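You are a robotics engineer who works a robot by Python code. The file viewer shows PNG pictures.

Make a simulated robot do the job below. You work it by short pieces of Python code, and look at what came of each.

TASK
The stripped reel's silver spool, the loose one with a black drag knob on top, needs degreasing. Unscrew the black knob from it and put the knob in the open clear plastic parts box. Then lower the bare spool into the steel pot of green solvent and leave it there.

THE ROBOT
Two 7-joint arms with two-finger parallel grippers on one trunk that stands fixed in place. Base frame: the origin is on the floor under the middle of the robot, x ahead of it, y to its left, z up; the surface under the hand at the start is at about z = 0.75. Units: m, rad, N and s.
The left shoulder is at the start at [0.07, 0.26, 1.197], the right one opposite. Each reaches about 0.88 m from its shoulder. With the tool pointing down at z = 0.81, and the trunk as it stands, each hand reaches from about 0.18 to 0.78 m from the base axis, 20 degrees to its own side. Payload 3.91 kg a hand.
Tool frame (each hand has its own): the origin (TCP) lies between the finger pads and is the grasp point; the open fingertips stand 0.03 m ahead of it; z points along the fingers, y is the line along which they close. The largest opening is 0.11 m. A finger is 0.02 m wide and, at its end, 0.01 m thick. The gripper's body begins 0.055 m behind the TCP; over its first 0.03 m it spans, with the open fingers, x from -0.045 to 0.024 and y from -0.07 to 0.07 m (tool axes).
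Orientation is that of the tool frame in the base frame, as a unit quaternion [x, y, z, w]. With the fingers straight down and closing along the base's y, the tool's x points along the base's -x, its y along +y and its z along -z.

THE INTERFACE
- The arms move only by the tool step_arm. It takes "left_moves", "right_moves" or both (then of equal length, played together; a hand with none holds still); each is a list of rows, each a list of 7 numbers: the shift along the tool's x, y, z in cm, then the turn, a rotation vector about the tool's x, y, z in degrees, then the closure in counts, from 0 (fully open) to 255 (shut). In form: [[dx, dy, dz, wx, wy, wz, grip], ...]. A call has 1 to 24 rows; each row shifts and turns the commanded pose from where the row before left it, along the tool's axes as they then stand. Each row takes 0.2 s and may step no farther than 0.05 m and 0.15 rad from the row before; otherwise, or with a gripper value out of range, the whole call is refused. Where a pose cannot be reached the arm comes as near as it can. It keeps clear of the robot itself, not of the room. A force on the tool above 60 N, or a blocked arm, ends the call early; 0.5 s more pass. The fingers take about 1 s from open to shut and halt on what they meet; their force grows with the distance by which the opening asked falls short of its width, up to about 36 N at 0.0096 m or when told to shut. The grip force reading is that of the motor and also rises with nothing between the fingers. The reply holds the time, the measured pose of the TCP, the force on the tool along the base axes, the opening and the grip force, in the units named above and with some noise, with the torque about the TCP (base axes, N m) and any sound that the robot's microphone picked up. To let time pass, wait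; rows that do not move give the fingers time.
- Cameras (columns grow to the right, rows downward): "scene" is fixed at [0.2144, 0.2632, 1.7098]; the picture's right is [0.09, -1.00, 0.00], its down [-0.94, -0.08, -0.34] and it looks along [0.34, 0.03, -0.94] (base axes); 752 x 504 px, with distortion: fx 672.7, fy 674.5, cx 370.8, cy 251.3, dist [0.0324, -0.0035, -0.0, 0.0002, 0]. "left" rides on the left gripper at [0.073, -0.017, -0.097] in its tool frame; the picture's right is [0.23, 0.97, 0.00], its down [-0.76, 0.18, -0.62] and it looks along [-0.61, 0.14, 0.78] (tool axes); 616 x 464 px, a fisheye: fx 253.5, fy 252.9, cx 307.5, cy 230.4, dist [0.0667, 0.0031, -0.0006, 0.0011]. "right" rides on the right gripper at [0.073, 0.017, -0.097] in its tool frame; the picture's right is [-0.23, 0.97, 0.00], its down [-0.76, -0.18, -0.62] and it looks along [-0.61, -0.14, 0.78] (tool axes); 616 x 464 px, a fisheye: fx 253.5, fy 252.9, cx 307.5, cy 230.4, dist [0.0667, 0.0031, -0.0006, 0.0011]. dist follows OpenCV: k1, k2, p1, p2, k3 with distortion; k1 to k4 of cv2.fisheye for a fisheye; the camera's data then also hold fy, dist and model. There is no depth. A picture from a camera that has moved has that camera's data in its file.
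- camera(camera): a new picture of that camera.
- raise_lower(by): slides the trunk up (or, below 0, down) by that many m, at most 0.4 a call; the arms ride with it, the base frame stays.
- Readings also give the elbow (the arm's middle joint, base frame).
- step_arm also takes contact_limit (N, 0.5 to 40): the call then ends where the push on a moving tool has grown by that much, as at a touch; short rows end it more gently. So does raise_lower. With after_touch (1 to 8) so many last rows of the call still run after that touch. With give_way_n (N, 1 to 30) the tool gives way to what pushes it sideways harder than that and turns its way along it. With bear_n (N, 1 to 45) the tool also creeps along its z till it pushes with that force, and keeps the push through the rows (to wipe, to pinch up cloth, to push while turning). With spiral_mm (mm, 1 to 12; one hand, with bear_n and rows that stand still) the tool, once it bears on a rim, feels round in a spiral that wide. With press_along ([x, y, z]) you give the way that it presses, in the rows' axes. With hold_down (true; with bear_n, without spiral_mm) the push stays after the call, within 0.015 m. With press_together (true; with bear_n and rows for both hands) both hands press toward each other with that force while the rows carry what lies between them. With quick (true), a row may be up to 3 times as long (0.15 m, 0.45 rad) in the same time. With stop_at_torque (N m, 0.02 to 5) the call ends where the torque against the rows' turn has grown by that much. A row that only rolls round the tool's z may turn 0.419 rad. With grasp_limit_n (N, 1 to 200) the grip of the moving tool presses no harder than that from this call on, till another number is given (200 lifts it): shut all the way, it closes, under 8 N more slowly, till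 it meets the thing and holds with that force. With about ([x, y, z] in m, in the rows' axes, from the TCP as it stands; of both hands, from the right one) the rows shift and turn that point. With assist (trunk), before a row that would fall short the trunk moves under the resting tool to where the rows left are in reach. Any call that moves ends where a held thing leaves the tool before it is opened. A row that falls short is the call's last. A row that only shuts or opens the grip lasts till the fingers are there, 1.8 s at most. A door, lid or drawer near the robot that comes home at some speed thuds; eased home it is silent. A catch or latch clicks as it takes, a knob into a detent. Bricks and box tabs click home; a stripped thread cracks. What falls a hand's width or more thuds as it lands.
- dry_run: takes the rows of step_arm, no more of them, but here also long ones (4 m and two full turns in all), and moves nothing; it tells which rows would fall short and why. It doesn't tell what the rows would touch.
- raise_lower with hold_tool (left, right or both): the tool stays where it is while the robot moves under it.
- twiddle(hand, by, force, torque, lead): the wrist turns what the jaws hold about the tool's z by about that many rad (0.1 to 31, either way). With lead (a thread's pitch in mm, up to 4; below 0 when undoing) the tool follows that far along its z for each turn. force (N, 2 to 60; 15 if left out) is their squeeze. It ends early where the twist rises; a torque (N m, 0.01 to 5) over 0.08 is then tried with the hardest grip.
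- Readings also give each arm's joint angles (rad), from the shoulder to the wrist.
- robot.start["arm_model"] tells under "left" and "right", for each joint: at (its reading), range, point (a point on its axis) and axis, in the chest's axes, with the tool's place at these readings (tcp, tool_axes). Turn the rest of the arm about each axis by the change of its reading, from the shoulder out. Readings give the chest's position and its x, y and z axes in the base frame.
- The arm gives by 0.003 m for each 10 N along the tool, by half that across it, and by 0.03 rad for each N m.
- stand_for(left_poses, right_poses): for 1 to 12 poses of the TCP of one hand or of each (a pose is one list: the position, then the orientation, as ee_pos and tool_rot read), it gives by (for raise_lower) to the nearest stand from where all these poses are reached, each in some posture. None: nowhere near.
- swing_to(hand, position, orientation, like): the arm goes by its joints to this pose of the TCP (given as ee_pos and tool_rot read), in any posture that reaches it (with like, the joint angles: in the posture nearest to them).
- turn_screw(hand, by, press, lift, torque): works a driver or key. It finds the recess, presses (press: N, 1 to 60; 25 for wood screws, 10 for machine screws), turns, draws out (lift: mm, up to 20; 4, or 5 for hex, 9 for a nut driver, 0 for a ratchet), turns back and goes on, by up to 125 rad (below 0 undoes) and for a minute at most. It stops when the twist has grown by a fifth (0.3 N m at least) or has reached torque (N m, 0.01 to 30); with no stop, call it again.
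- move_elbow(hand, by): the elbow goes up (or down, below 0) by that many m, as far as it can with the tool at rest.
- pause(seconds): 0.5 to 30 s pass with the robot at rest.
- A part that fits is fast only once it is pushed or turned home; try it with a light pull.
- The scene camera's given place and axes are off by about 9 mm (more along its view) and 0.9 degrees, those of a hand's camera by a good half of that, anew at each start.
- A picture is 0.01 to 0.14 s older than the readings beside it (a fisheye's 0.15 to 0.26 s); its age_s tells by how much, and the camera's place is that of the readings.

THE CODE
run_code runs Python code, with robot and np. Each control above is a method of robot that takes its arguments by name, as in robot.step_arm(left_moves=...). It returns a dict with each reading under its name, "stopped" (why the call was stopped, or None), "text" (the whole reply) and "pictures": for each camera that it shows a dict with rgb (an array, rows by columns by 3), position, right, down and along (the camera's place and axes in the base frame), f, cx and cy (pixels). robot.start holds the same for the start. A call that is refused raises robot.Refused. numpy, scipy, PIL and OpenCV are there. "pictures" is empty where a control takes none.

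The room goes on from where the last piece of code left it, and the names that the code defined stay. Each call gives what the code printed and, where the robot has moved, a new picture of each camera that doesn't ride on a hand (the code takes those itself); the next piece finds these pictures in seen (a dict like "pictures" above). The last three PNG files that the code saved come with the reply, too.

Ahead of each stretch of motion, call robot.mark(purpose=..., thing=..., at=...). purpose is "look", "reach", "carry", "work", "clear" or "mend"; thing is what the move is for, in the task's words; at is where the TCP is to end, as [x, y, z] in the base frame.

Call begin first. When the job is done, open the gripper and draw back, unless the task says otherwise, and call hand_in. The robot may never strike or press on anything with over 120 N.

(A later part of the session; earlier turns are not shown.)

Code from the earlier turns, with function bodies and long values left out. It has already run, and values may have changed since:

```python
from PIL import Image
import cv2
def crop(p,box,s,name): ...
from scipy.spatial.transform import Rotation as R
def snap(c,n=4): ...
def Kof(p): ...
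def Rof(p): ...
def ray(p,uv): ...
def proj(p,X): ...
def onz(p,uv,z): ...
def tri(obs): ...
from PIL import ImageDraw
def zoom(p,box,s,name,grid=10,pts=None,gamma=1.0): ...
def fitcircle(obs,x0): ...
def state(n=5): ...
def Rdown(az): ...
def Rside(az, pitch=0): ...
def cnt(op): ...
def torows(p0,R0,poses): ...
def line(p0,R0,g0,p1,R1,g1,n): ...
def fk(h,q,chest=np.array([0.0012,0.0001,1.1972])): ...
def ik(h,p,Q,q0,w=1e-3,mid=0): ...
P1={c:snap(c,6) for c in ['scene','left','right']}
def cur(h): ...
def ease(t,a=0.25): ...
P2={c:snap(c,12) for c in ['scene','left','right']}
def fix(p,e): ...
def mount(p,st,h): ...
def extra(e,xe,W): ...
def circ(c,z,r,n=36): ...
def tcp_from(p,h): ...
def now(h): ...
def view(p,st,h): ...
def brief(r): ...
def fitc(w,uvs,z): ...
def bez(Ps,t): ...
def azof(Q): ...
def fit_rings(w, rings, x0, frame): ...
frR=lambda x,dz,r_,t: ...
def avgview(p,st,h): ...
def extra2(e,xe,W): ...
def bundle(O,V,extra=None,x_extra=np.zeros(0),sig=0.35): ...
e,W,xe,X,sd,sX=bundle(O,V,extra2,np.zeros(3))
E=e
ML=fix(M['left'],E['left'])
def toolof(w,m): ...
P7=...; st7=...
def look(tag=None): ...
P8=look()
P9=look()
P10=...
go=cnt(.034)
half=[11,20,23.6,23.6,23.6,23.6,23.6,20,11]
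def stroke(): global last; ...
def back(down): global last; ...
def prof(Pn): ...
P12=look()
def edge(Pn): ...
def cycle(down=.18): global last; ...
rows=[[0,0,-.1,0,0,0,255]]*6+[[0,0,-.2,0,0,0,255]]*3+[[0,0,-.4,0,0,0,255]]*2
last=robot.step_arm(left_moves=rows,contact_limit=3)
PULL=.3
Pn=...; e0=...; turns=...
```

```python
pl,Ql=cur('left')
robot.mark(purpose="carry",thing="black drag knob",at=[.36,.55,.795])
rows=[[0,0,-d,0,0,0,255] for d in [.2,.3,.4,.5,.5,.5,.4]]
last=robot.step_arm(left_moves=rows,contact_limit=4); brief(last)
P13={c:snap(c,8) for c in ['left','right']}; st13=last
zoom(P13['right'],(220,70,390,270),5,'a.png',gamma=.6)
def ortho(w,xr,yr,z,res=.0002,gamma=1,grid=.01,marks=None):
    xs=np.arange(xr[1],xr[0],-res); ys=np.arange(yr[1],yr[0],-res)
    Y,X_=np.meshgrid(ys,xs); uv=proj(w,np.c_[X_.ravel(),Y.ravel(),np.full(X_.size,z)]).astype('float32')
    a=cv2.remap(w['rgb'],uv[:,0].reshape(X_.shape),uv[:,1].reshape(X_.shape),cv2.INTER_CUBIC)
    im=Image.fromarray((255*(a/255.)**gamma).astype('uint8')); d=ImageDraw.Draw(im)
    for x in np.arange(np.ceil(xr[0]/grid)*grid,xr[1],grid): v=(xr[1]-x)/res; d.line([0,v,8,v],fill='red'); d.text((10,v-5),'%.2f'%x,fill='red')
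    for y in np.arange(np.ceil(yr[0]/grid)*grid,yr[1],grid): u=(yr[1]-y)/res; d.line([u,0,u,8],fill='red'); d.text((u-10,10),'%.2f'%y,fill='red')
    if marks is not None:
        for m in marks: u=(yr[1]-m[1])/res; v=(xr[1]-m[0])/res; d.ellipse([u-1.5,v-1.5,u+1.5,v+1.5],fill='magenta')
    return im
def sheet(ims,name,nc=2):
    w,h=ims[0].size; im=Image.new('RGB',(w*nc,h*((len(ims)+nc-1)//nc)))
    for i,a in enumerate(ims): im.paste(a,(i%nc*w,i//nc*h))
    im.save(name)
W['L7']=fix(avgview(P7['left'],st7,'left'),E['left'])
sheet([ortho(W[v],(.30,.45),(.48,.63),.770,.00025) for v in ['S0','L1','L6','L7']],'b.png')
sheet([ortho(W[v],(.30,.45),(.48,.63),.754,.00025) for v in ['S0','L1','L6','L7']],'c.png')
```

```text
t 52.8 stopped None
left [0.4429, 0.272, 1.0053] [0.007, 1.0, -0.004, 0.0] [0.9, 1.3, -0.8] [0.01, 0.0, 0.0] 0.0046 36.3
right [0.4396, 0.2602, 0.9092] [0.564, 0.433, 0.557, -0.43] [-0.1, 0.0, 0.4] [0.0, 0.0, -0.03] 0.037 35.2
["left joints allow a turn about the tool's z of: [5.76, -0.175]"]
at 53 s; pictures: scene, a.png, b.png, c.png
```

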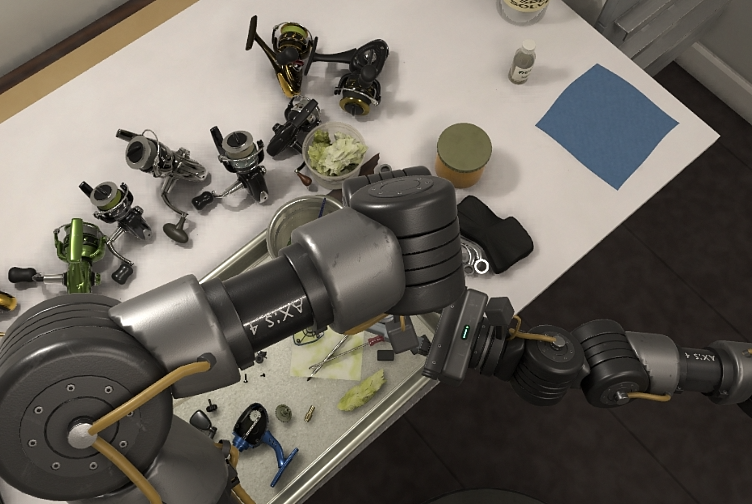

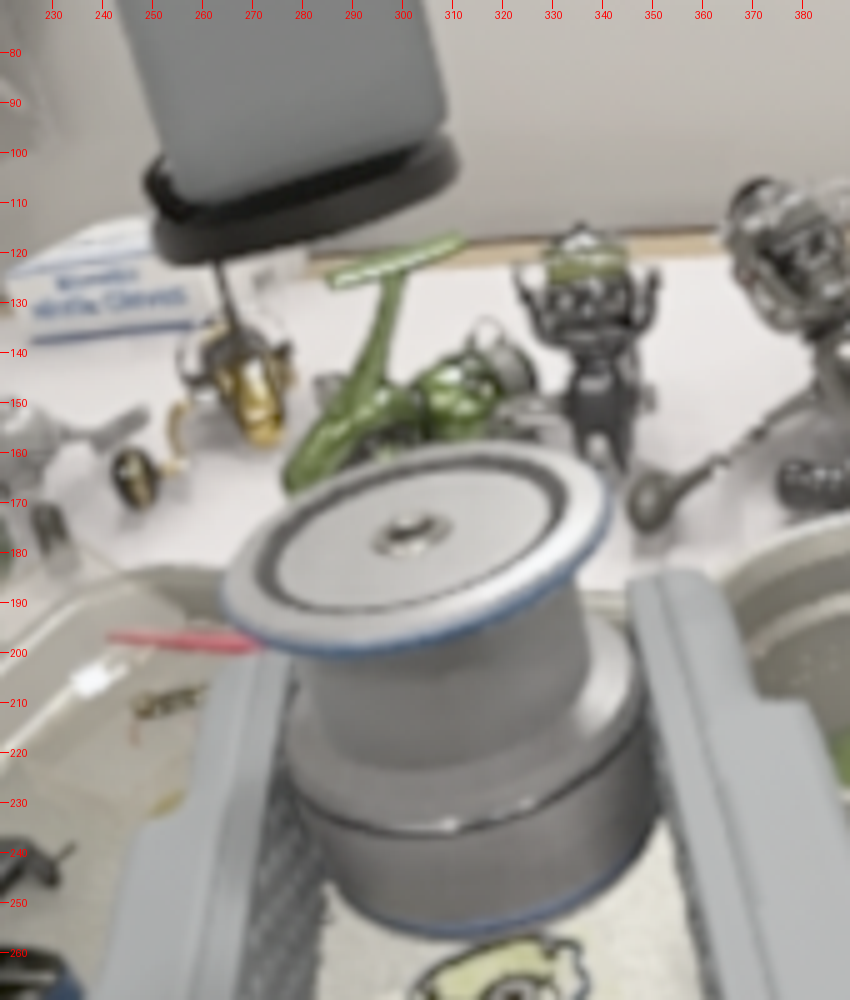

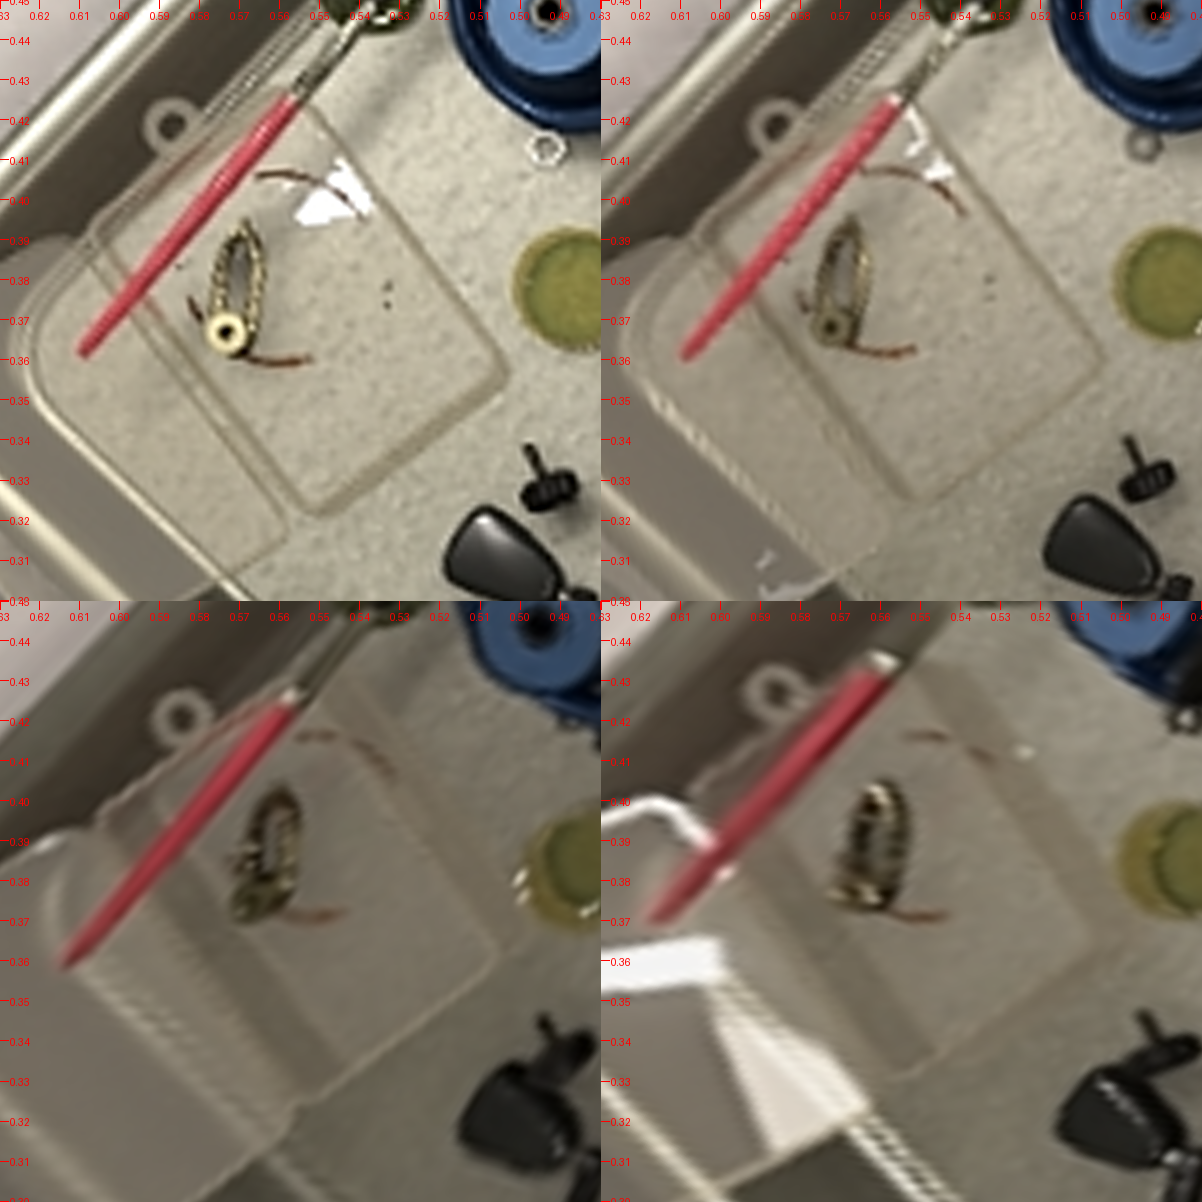

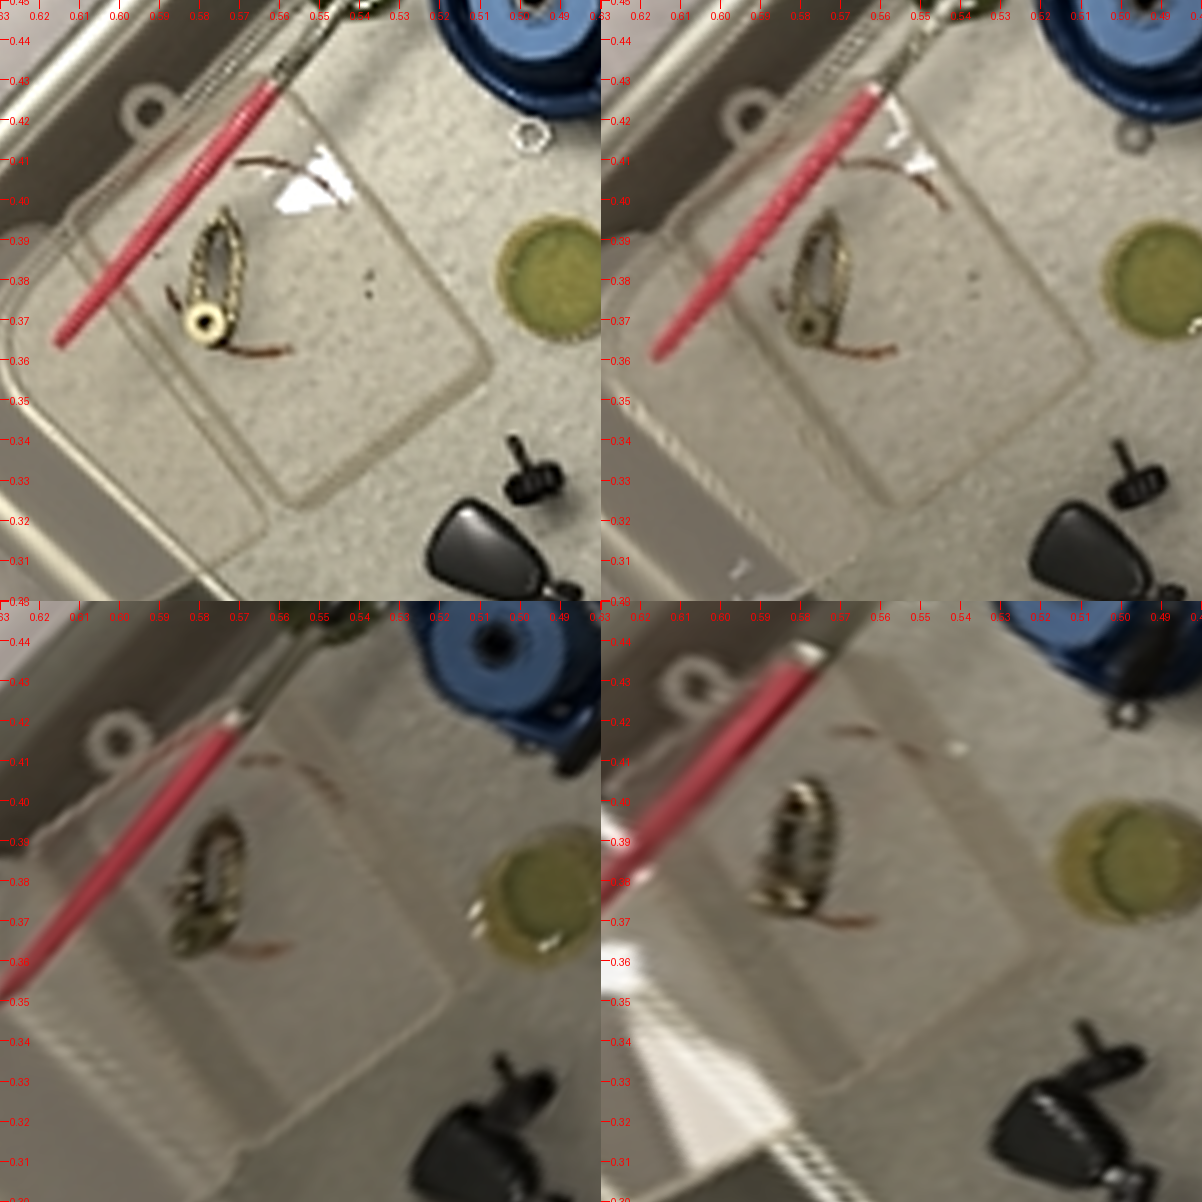

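```python
rim=[(W['L6'],[(144.5,47),(274.3,49),(208,117.3),(165,0.5),(255,0.5),(160,95),(255,97)]),(W['L0'],[(228.7,153),(258,126.3),(289,156),(261,182.3)]),(W['R0'],[(496,75.8),(522.3,106),(487,148.5),(461,117)]),(W['R2'],[(351.5,200),(405,170.3),(370,226),(370,179.5)]),(W['L2'],[(297,226),(340,235.5),(260,232.5)]),(W['S0'],[(265.5,236),(354.8,236),(309,278.3)])]
print('rim',fitcircle(rim,[.57,.38,.82,.064]))
liq=[(W['L6'],[(189,50),(260.3,50),(225,14),(224,87.7),(250,25),(250,77),(199,76)]),(W['L2'],[(259.5,240),(335.3,243),(298,269.7),(275,263),(322,263)]),(W['R0'],[(492.8,102),(469,127),(481,83.3),(487,118)]),(W['S0'],[(286,249),(340.3,246),(313,224)])]
print('liquid',fitcircle(liq,[.57,.38,.76,.04]))
bot=[(W['L6'],[(194,50),(257.5,51),(226,18.5),(225,84)]),(W['L2'],[(263.5,241),(331.5,243),(298,266)]),(W['R0'],[(491,102),(473,124.5)])]
print('inner ring',fitcircle(bot,[.57,.38,.76,.04]))
print('outer base',[np.linalg.norm(onz(W['L2'],u,.7525)[:2]-fitcircle(rim,[.57,.38,.82,.064])[0][:2]) for u in [(298,210.3),(280,213),(320,216)]])
tip=tri([(W['L6'],(227.3,78.3)),(W['L0'],(268.3,134.8)),(W['R0'],(479.2,89.5)),(W['S0'],(305.8,268))]);print('tip',tip)
fer=tri([(W['L6'],(217.8,53)),(W['L0'],(262,148.7)),(W['R0'],(481.3,106.5)),(W['S0'],(311.6,246)),(W['L2'],(298,253.5))]);print('fer',fer)
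top=tri([(W['L0'],(248,180)),(W['R0'],(485,146)),(W['S0'],(324.5,197.3)),(W['R2'],(450,185))]);print('top',top)
sheet([ortho(W[v],(.50,.65),(.31,.46),.756,.00025) for v in ['S0','L6','L2','R0']],'c.png')
zoom(P2['right'],(340,160,475,270),8,'a.png',gamma=.8)
zoom(P1['right'],(505,90,616,210),8,'b.png',gamma=.8)
```

```text
rim (array([0.5698, 0.3825, 0.8168, 0.0638]), np.float64(0.0024370547051484337))
liquid (array([0.5705, 0.3817, 0.7603, 0.0415]), np.float64(0.0015721934068297638))
inner ring (array([0.5702, 0.3814, 0.7593, 0.0371]), np.float64(0.0024269437803436794))
outer base [np.float64(0.035388533112541205), np.float64(0.036138290569300756), np.float64(0.03734619896893706)]
tip (array([0.5407, 0.3905, 0.759 ]), [array([-0.8, -0.3]), array([-0.3, -0. ]), array([-0.1,  0. ]), array([-0.1,  0.6])])
fer (array([0.5689, 0.3836, 0.7787]), [array([-1.5, -0.2]), array([-0.3,  0.1]), array([-0. ,  0.6]), array([-0.2,  0.5]), array([-1.5, -1. ])])
top (array([0.628 , 0.3687, 0.8219]), [array([ 0.2, -0.3]), array([-0.2,  0.5]), array([-0.5,  1.1]), array([ 1. , -0.7])])
at 53 s; pictures: c.png, a.png, b.png
```

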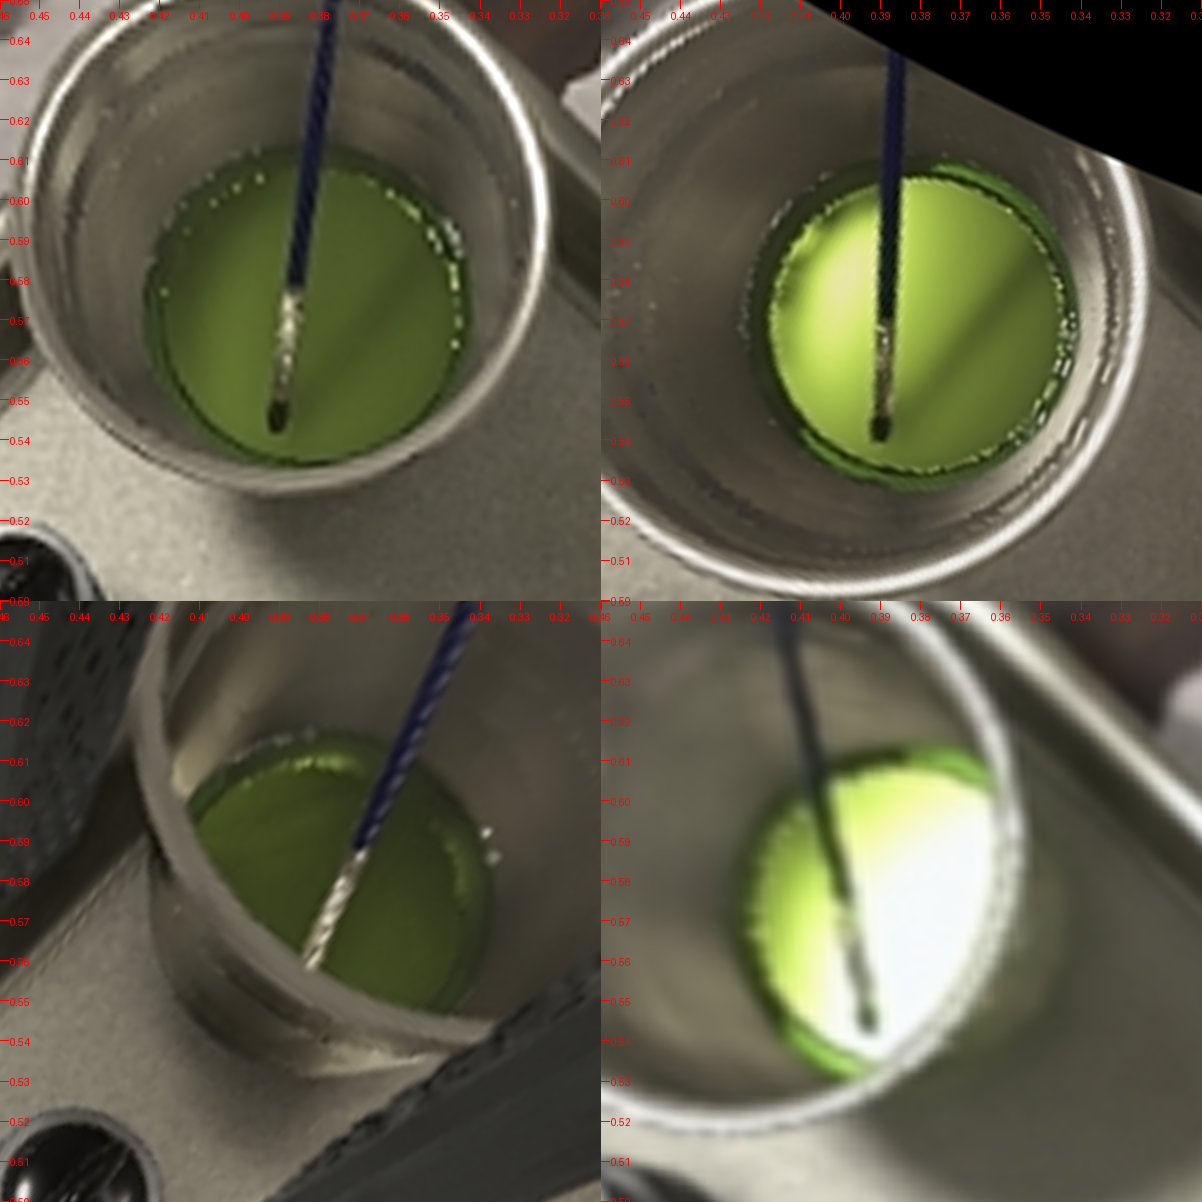

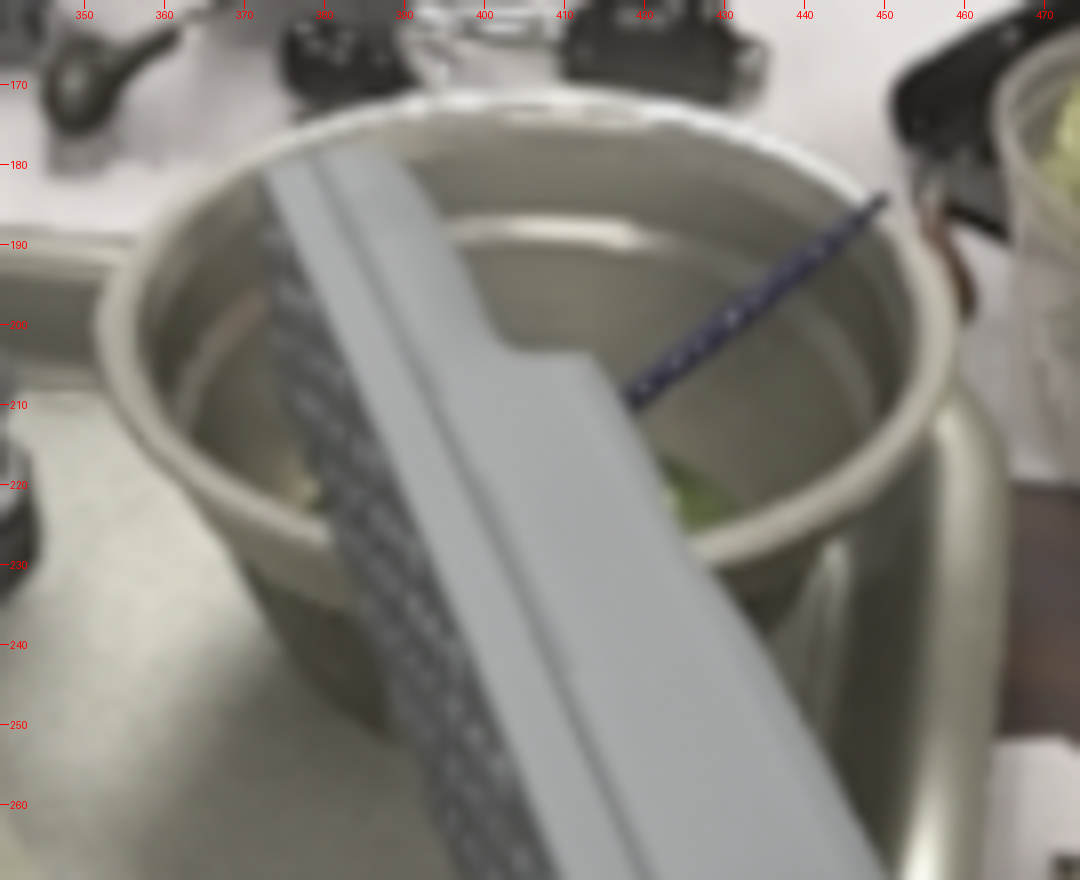

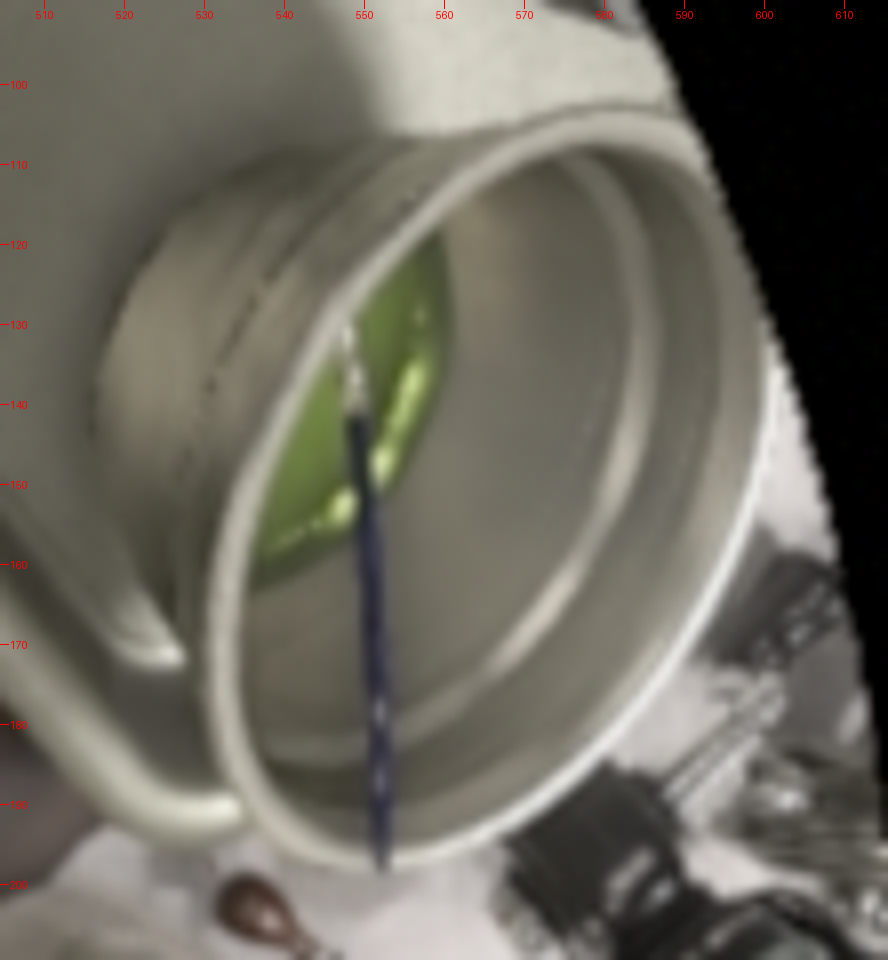

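```python
pl,Ql=cur('left'); tgt=np.array([.3635,.540,.825]); n=17
Q1=Rdown(38); rv=(Ql.inv()*Q1).as_rotvec()
Ps=[pl,pl+[-.02,.08,.005],tgt+[.005,-.02,.12],tgt]
poses=[(bez(Ps,ease(t,.3)),Ql*R.from_rotvec(rv*ease(t)),255) for t in np.arange(1,n+1)/n]
rows=torows(pl,Ql,poses)
d=robot.dry_run(left_moves=rows)['text'];print(d)
if d.startswith('every'):
    robot.mark(purpose="carry",thing="black drag knob, into the clear plastic parts box",at=[.3635,.540,.791])
    last=robot.step_arm(left_moves=rows); brief(last)
    P14={c:snap(c,8) for c in ['left','right']}; st14=last
    w=fix(avgview(P14['left'],st14,'left'),E['left'])
    zoom(P14['left'],(200,80,440,300),5,'a.png',gamma=.9,pts=proj(w,circ(cur('left')[0],.755,.0125)))
    zoom(P14['right'],(0,0,616,464),2,'b.png',50)
```

```text
every row is in reach
t 56.6 stopped None
left [0.3622, 0.5395, 0.8253] [0.435, 0.9, -0.001, -0.002] [0.0, 0.4, 0.3] [0.0, 0.01, 0.03] 0.0046 36.3
right [0.4395, 0.2602, 0.9092] [0.564, 0.433, 0.556, -0.43] [0.5, -0.3, 0.1] [0.0, -0.01, -0.01] 0.037 34.2
["left joints allow a turn about the tool's z of: [4.363, -1.745]"]
at 57 s; pictures: scene, a.png, b.png
```

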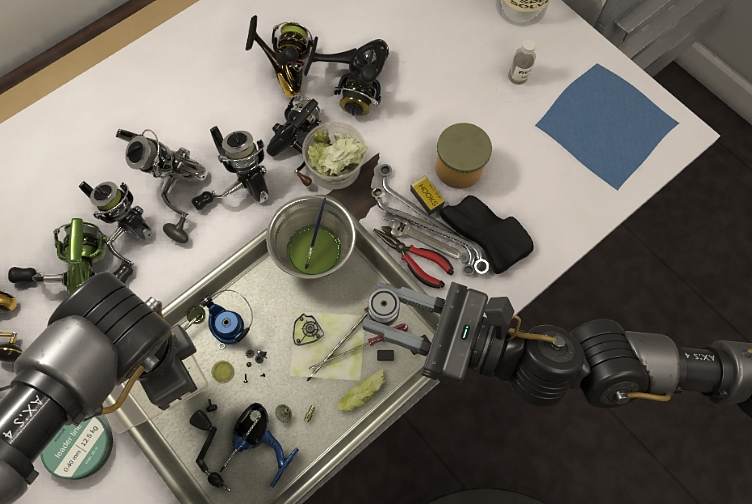

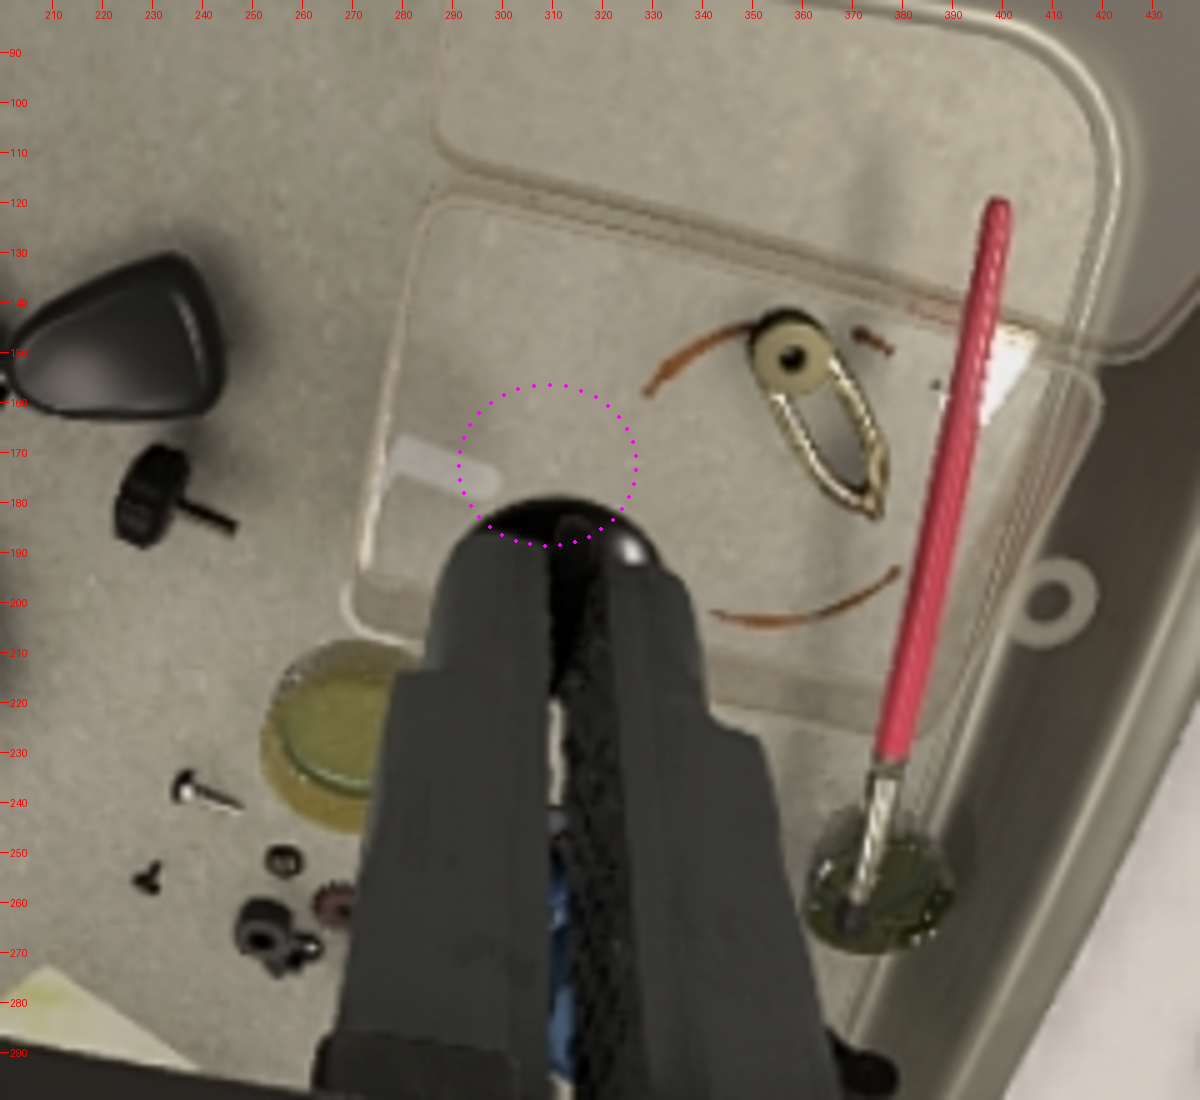

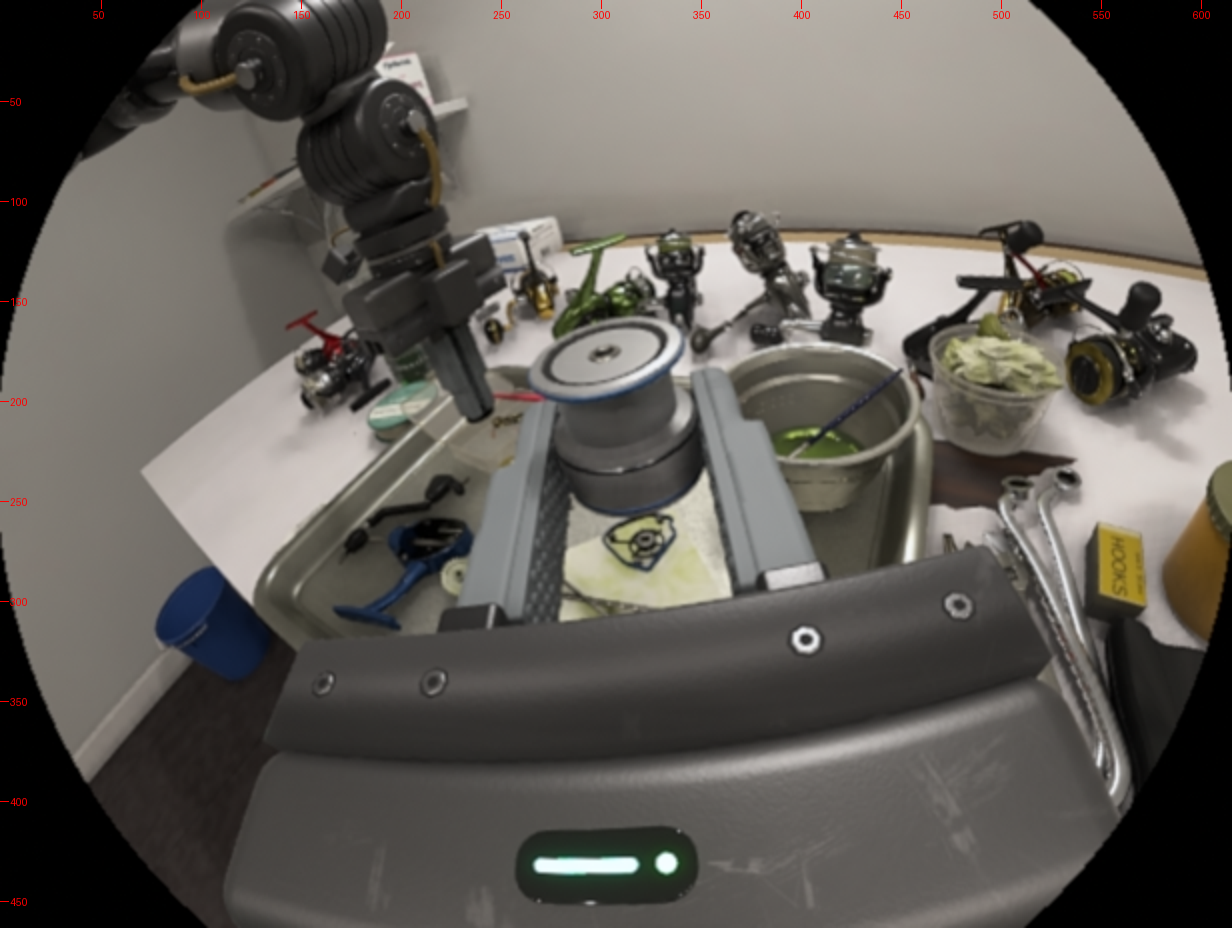

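```python
rows=[[-.02,0,d,0,0,0,255] for d in [.4,.5,.5,.5,.5,.3,.2]]+[[0,0,.11,0,0,0,255]]*12
last=robot.step_arm(left_moves=rows,contact_limit=2.5); brief(last)
P15={c:snap(c,8) for c in ['left','right']}
zoom(P15['left'],(200,80,440,300),5,'a.png',gamma=.9)
zoom(P15['right'],(205,180,295,260),11,'b.png')
```

```text
t 60.5 stopped stopped in row 17 (left hand): the force on the tool changed by as much as was asked; the commanded pose now lies on the row's line, as far along as the tool got
left [0.3642, 0.5391, 0.7892] [0.435, 0.9, -0.001, -0.002] [0.2, 0.0, 0.9] [-0.01, 0.02, -0.03] 0.0046 36.1
right [0.4395, 0.2601, 0.9092] [0.564, 0.433, 0.557, -0.43] [1.1, -0.9, -0.6] [0.01, -0.02, -0.03] 0.037 34.8
["left joints allow a turn about the tool's z of: [4.363, -1.745]", "stopped in row 17 (left hand): the force on the tool changed by as much as was asked; the commanded pose now lies on the row's line, as far along as the tool got"]
at 60 s; pictures: scene, a.png, b.png
```

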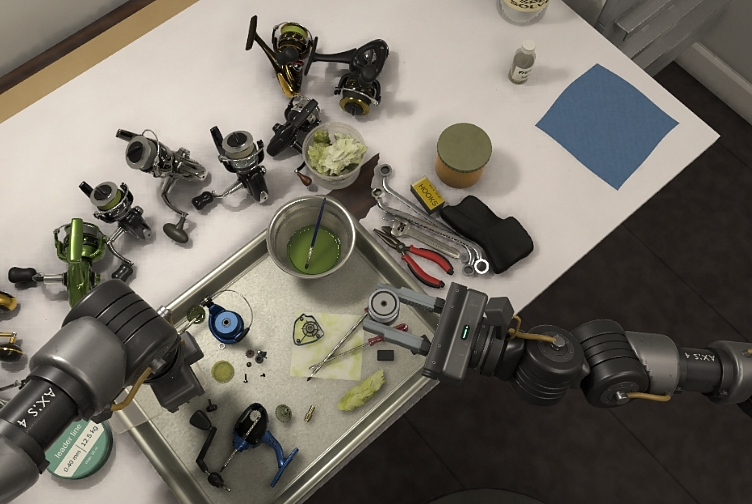

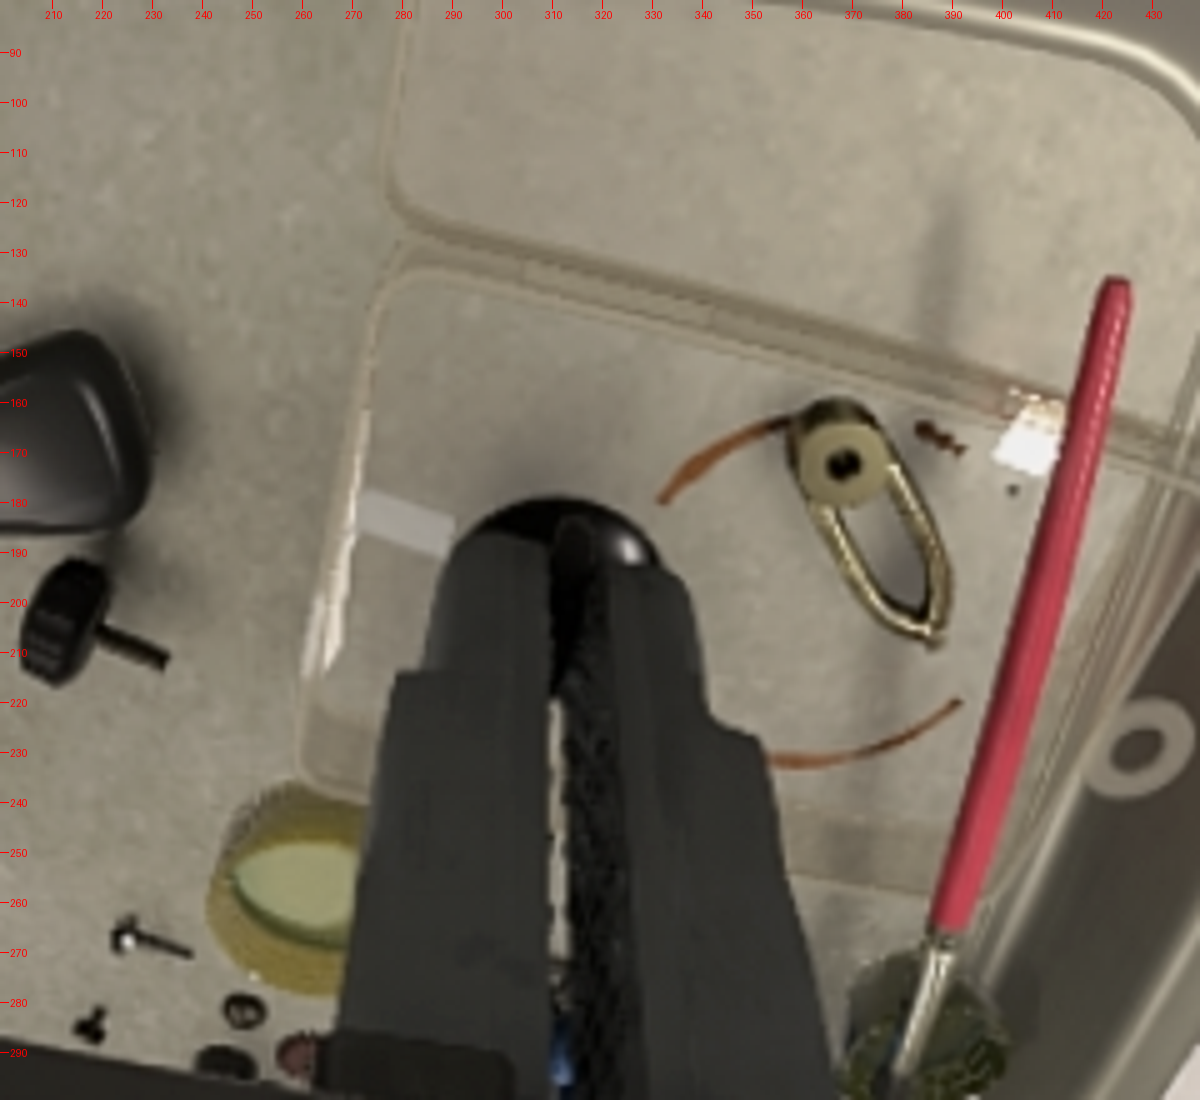

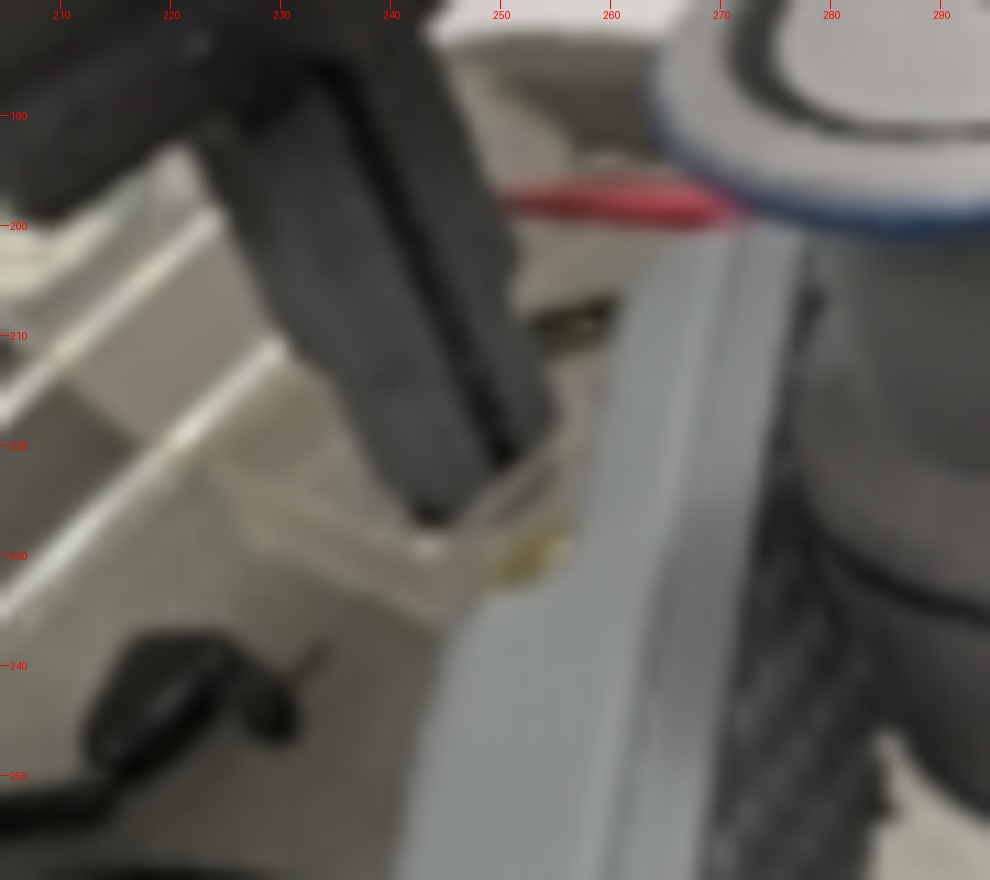

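```python
pl,Ql=cur('left'); g1=cnt(.014)
robot.mark(purpose="clear",thing="black drag knob",at=[float(v) for v in pl+[0,0,.035]])
last=robot.step_arm(left_moves=[[0,0,0,0,0,0,g1],[0,0,0,0,0,0,g1]]+[[0,0,-d,0,0,0,g1] for d in [.3,.8,1.2,1.2]]); brief(last)
P16=snap('left',6); zoom(P16,(200,80,440,300),4,'c.png',gamma=.9)
pl,Ql=cur('left'); tgt=np.array([.4437,.2725,.982]); n=17
Q1=Rdown(-14); rv=(Ql.inv()*Q1).as_rotvec()
Ps=[pl,pl+[.005,-.02,.12],tgt+[-.005,.05,.04],tgt]
poses=[(bez(Ps,ease(t,.3)),Ql*R.from_rotvec(rv*ease(t)),cnt(.014+.036*ease(t))) for t in np.arange(1,n+1)/n]
rows=torows(pl,Ql,poses)
print(robot.dry_run(left_moves=rows+[[0,0,1.1,0,0,0,cnt(.05)]]*2+[[0,0,0,0,0,0,cnt(.037)]])['text'])
```

```text
t 62.5 stopped None
left [0.3636, 0.5389, 0.8253] [0.435, 0.9, -0.002, -0.002] [0.0, 0.0, 0.1] [0.03, -0.01, 0.0] 0.0136 0.1
right [0.4394, 0.2601, 0.9093] [0.564, 0.434, 0.556, -0.43] [0.7, -0.7, -0.1] [-0.01, -0.01, -0.03] 0.037 35.2
["left joints allow a turn about the tool's z of: [4.363, -1.745]"]
every row is in reach
at 63 s; pictures: scene, c.png
```

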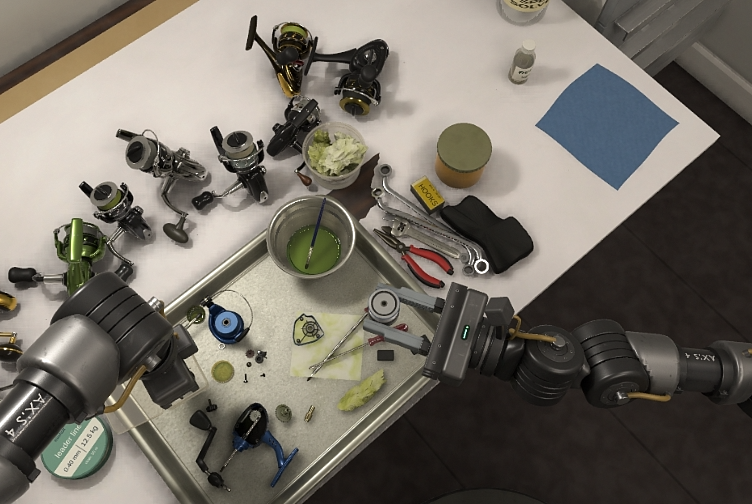

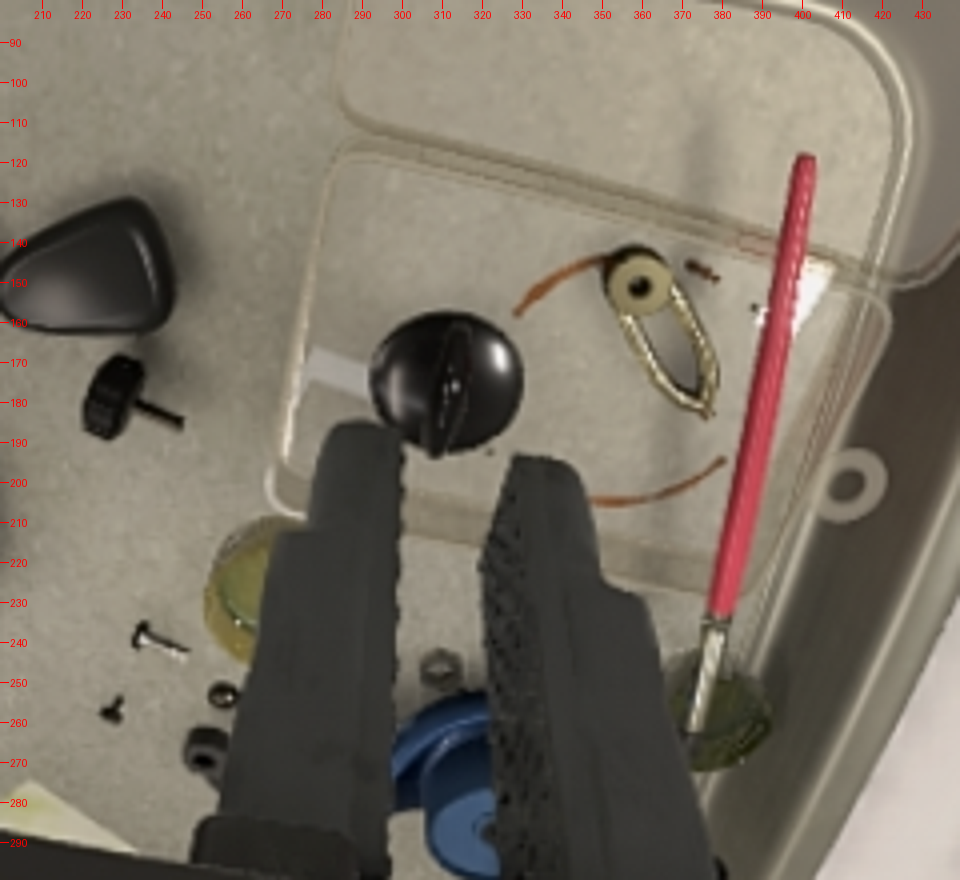

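```python
tgt=np.array([.4437,.2725,.9605]); n=19
Ps=[pl,pl+[.005,-.02,.12],tgt+[0,.0,.065],tgt+[0,0,.03],tgt]
poses=[(bez(Ps,ease(t,.25)),Ql*R.from_rotvec(rv*ease(min(1,t*1.25))),cnt(.014+.038*ease(min(1,t*1.6)))) for t in np.arange(1,n+1)/n]
print(np.array([p-tgt for p,_,_ in poses[-9:]]))
rows=torows(pl,Ql,poses); print(np.linalg.norm(np.array(rows)[:,:3],axis=1).max())
d=robot.dry_run(left_moves=rows)['text'];print(d)
if d.startswith('every'):
    robot.mark(purpose="reach",thing="bare silver spool",at=[float(v) for v in tgt])
    last=robot.step_arm(left_moves=rows); brief(last)
    P17={c:snap(c,8) for c in ['left','right']}; st17=last
    zoom(P17['left'],(220,130,400,280),6,'a.png',gamma=.8,pts=proj(ML,circ([0,0],.0225,.019)))
    zoom(P17['right'],(210,110,410,280),5.5,'b.png',gamma=.8)
```

```text
[[-0.0131  0.0432  0.0272]
 [-0.0078  0.0257  0.0278]
 [-0.004   0.0132  0.0254]
 [-0.0016  0.0053  0.0203]
 [-0.0005  0.0015  0.0138]
 [-0.0001  0.0003  0.008 ]
 [-0.      0.      0.0036]
 [-0.      0.      0.0009]
 [ 0.      0.      0.    ]]
3.9613221742856597
every row is in reach
t 66.5 stopped None
left [0.4411, 0.2718, 0.96] [0.789, 0.614, 0.001, 0.001] [-0.9, -0.1, 0.2] [0.0, 0.02, -0.01] 0.0527 0.1
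right [0.4395, 0.2603, 0.9092] [0.564, 0.434, 0.556, -0.43] [0.5, -0.4, -1.0] [-0.01, 0.0, 0.0] 0.037 35.2
["left joints allow a turn about the tool's z of: [4.014, -1.745]"]
at 67 s; pictures: scene, a.png, b.png
```

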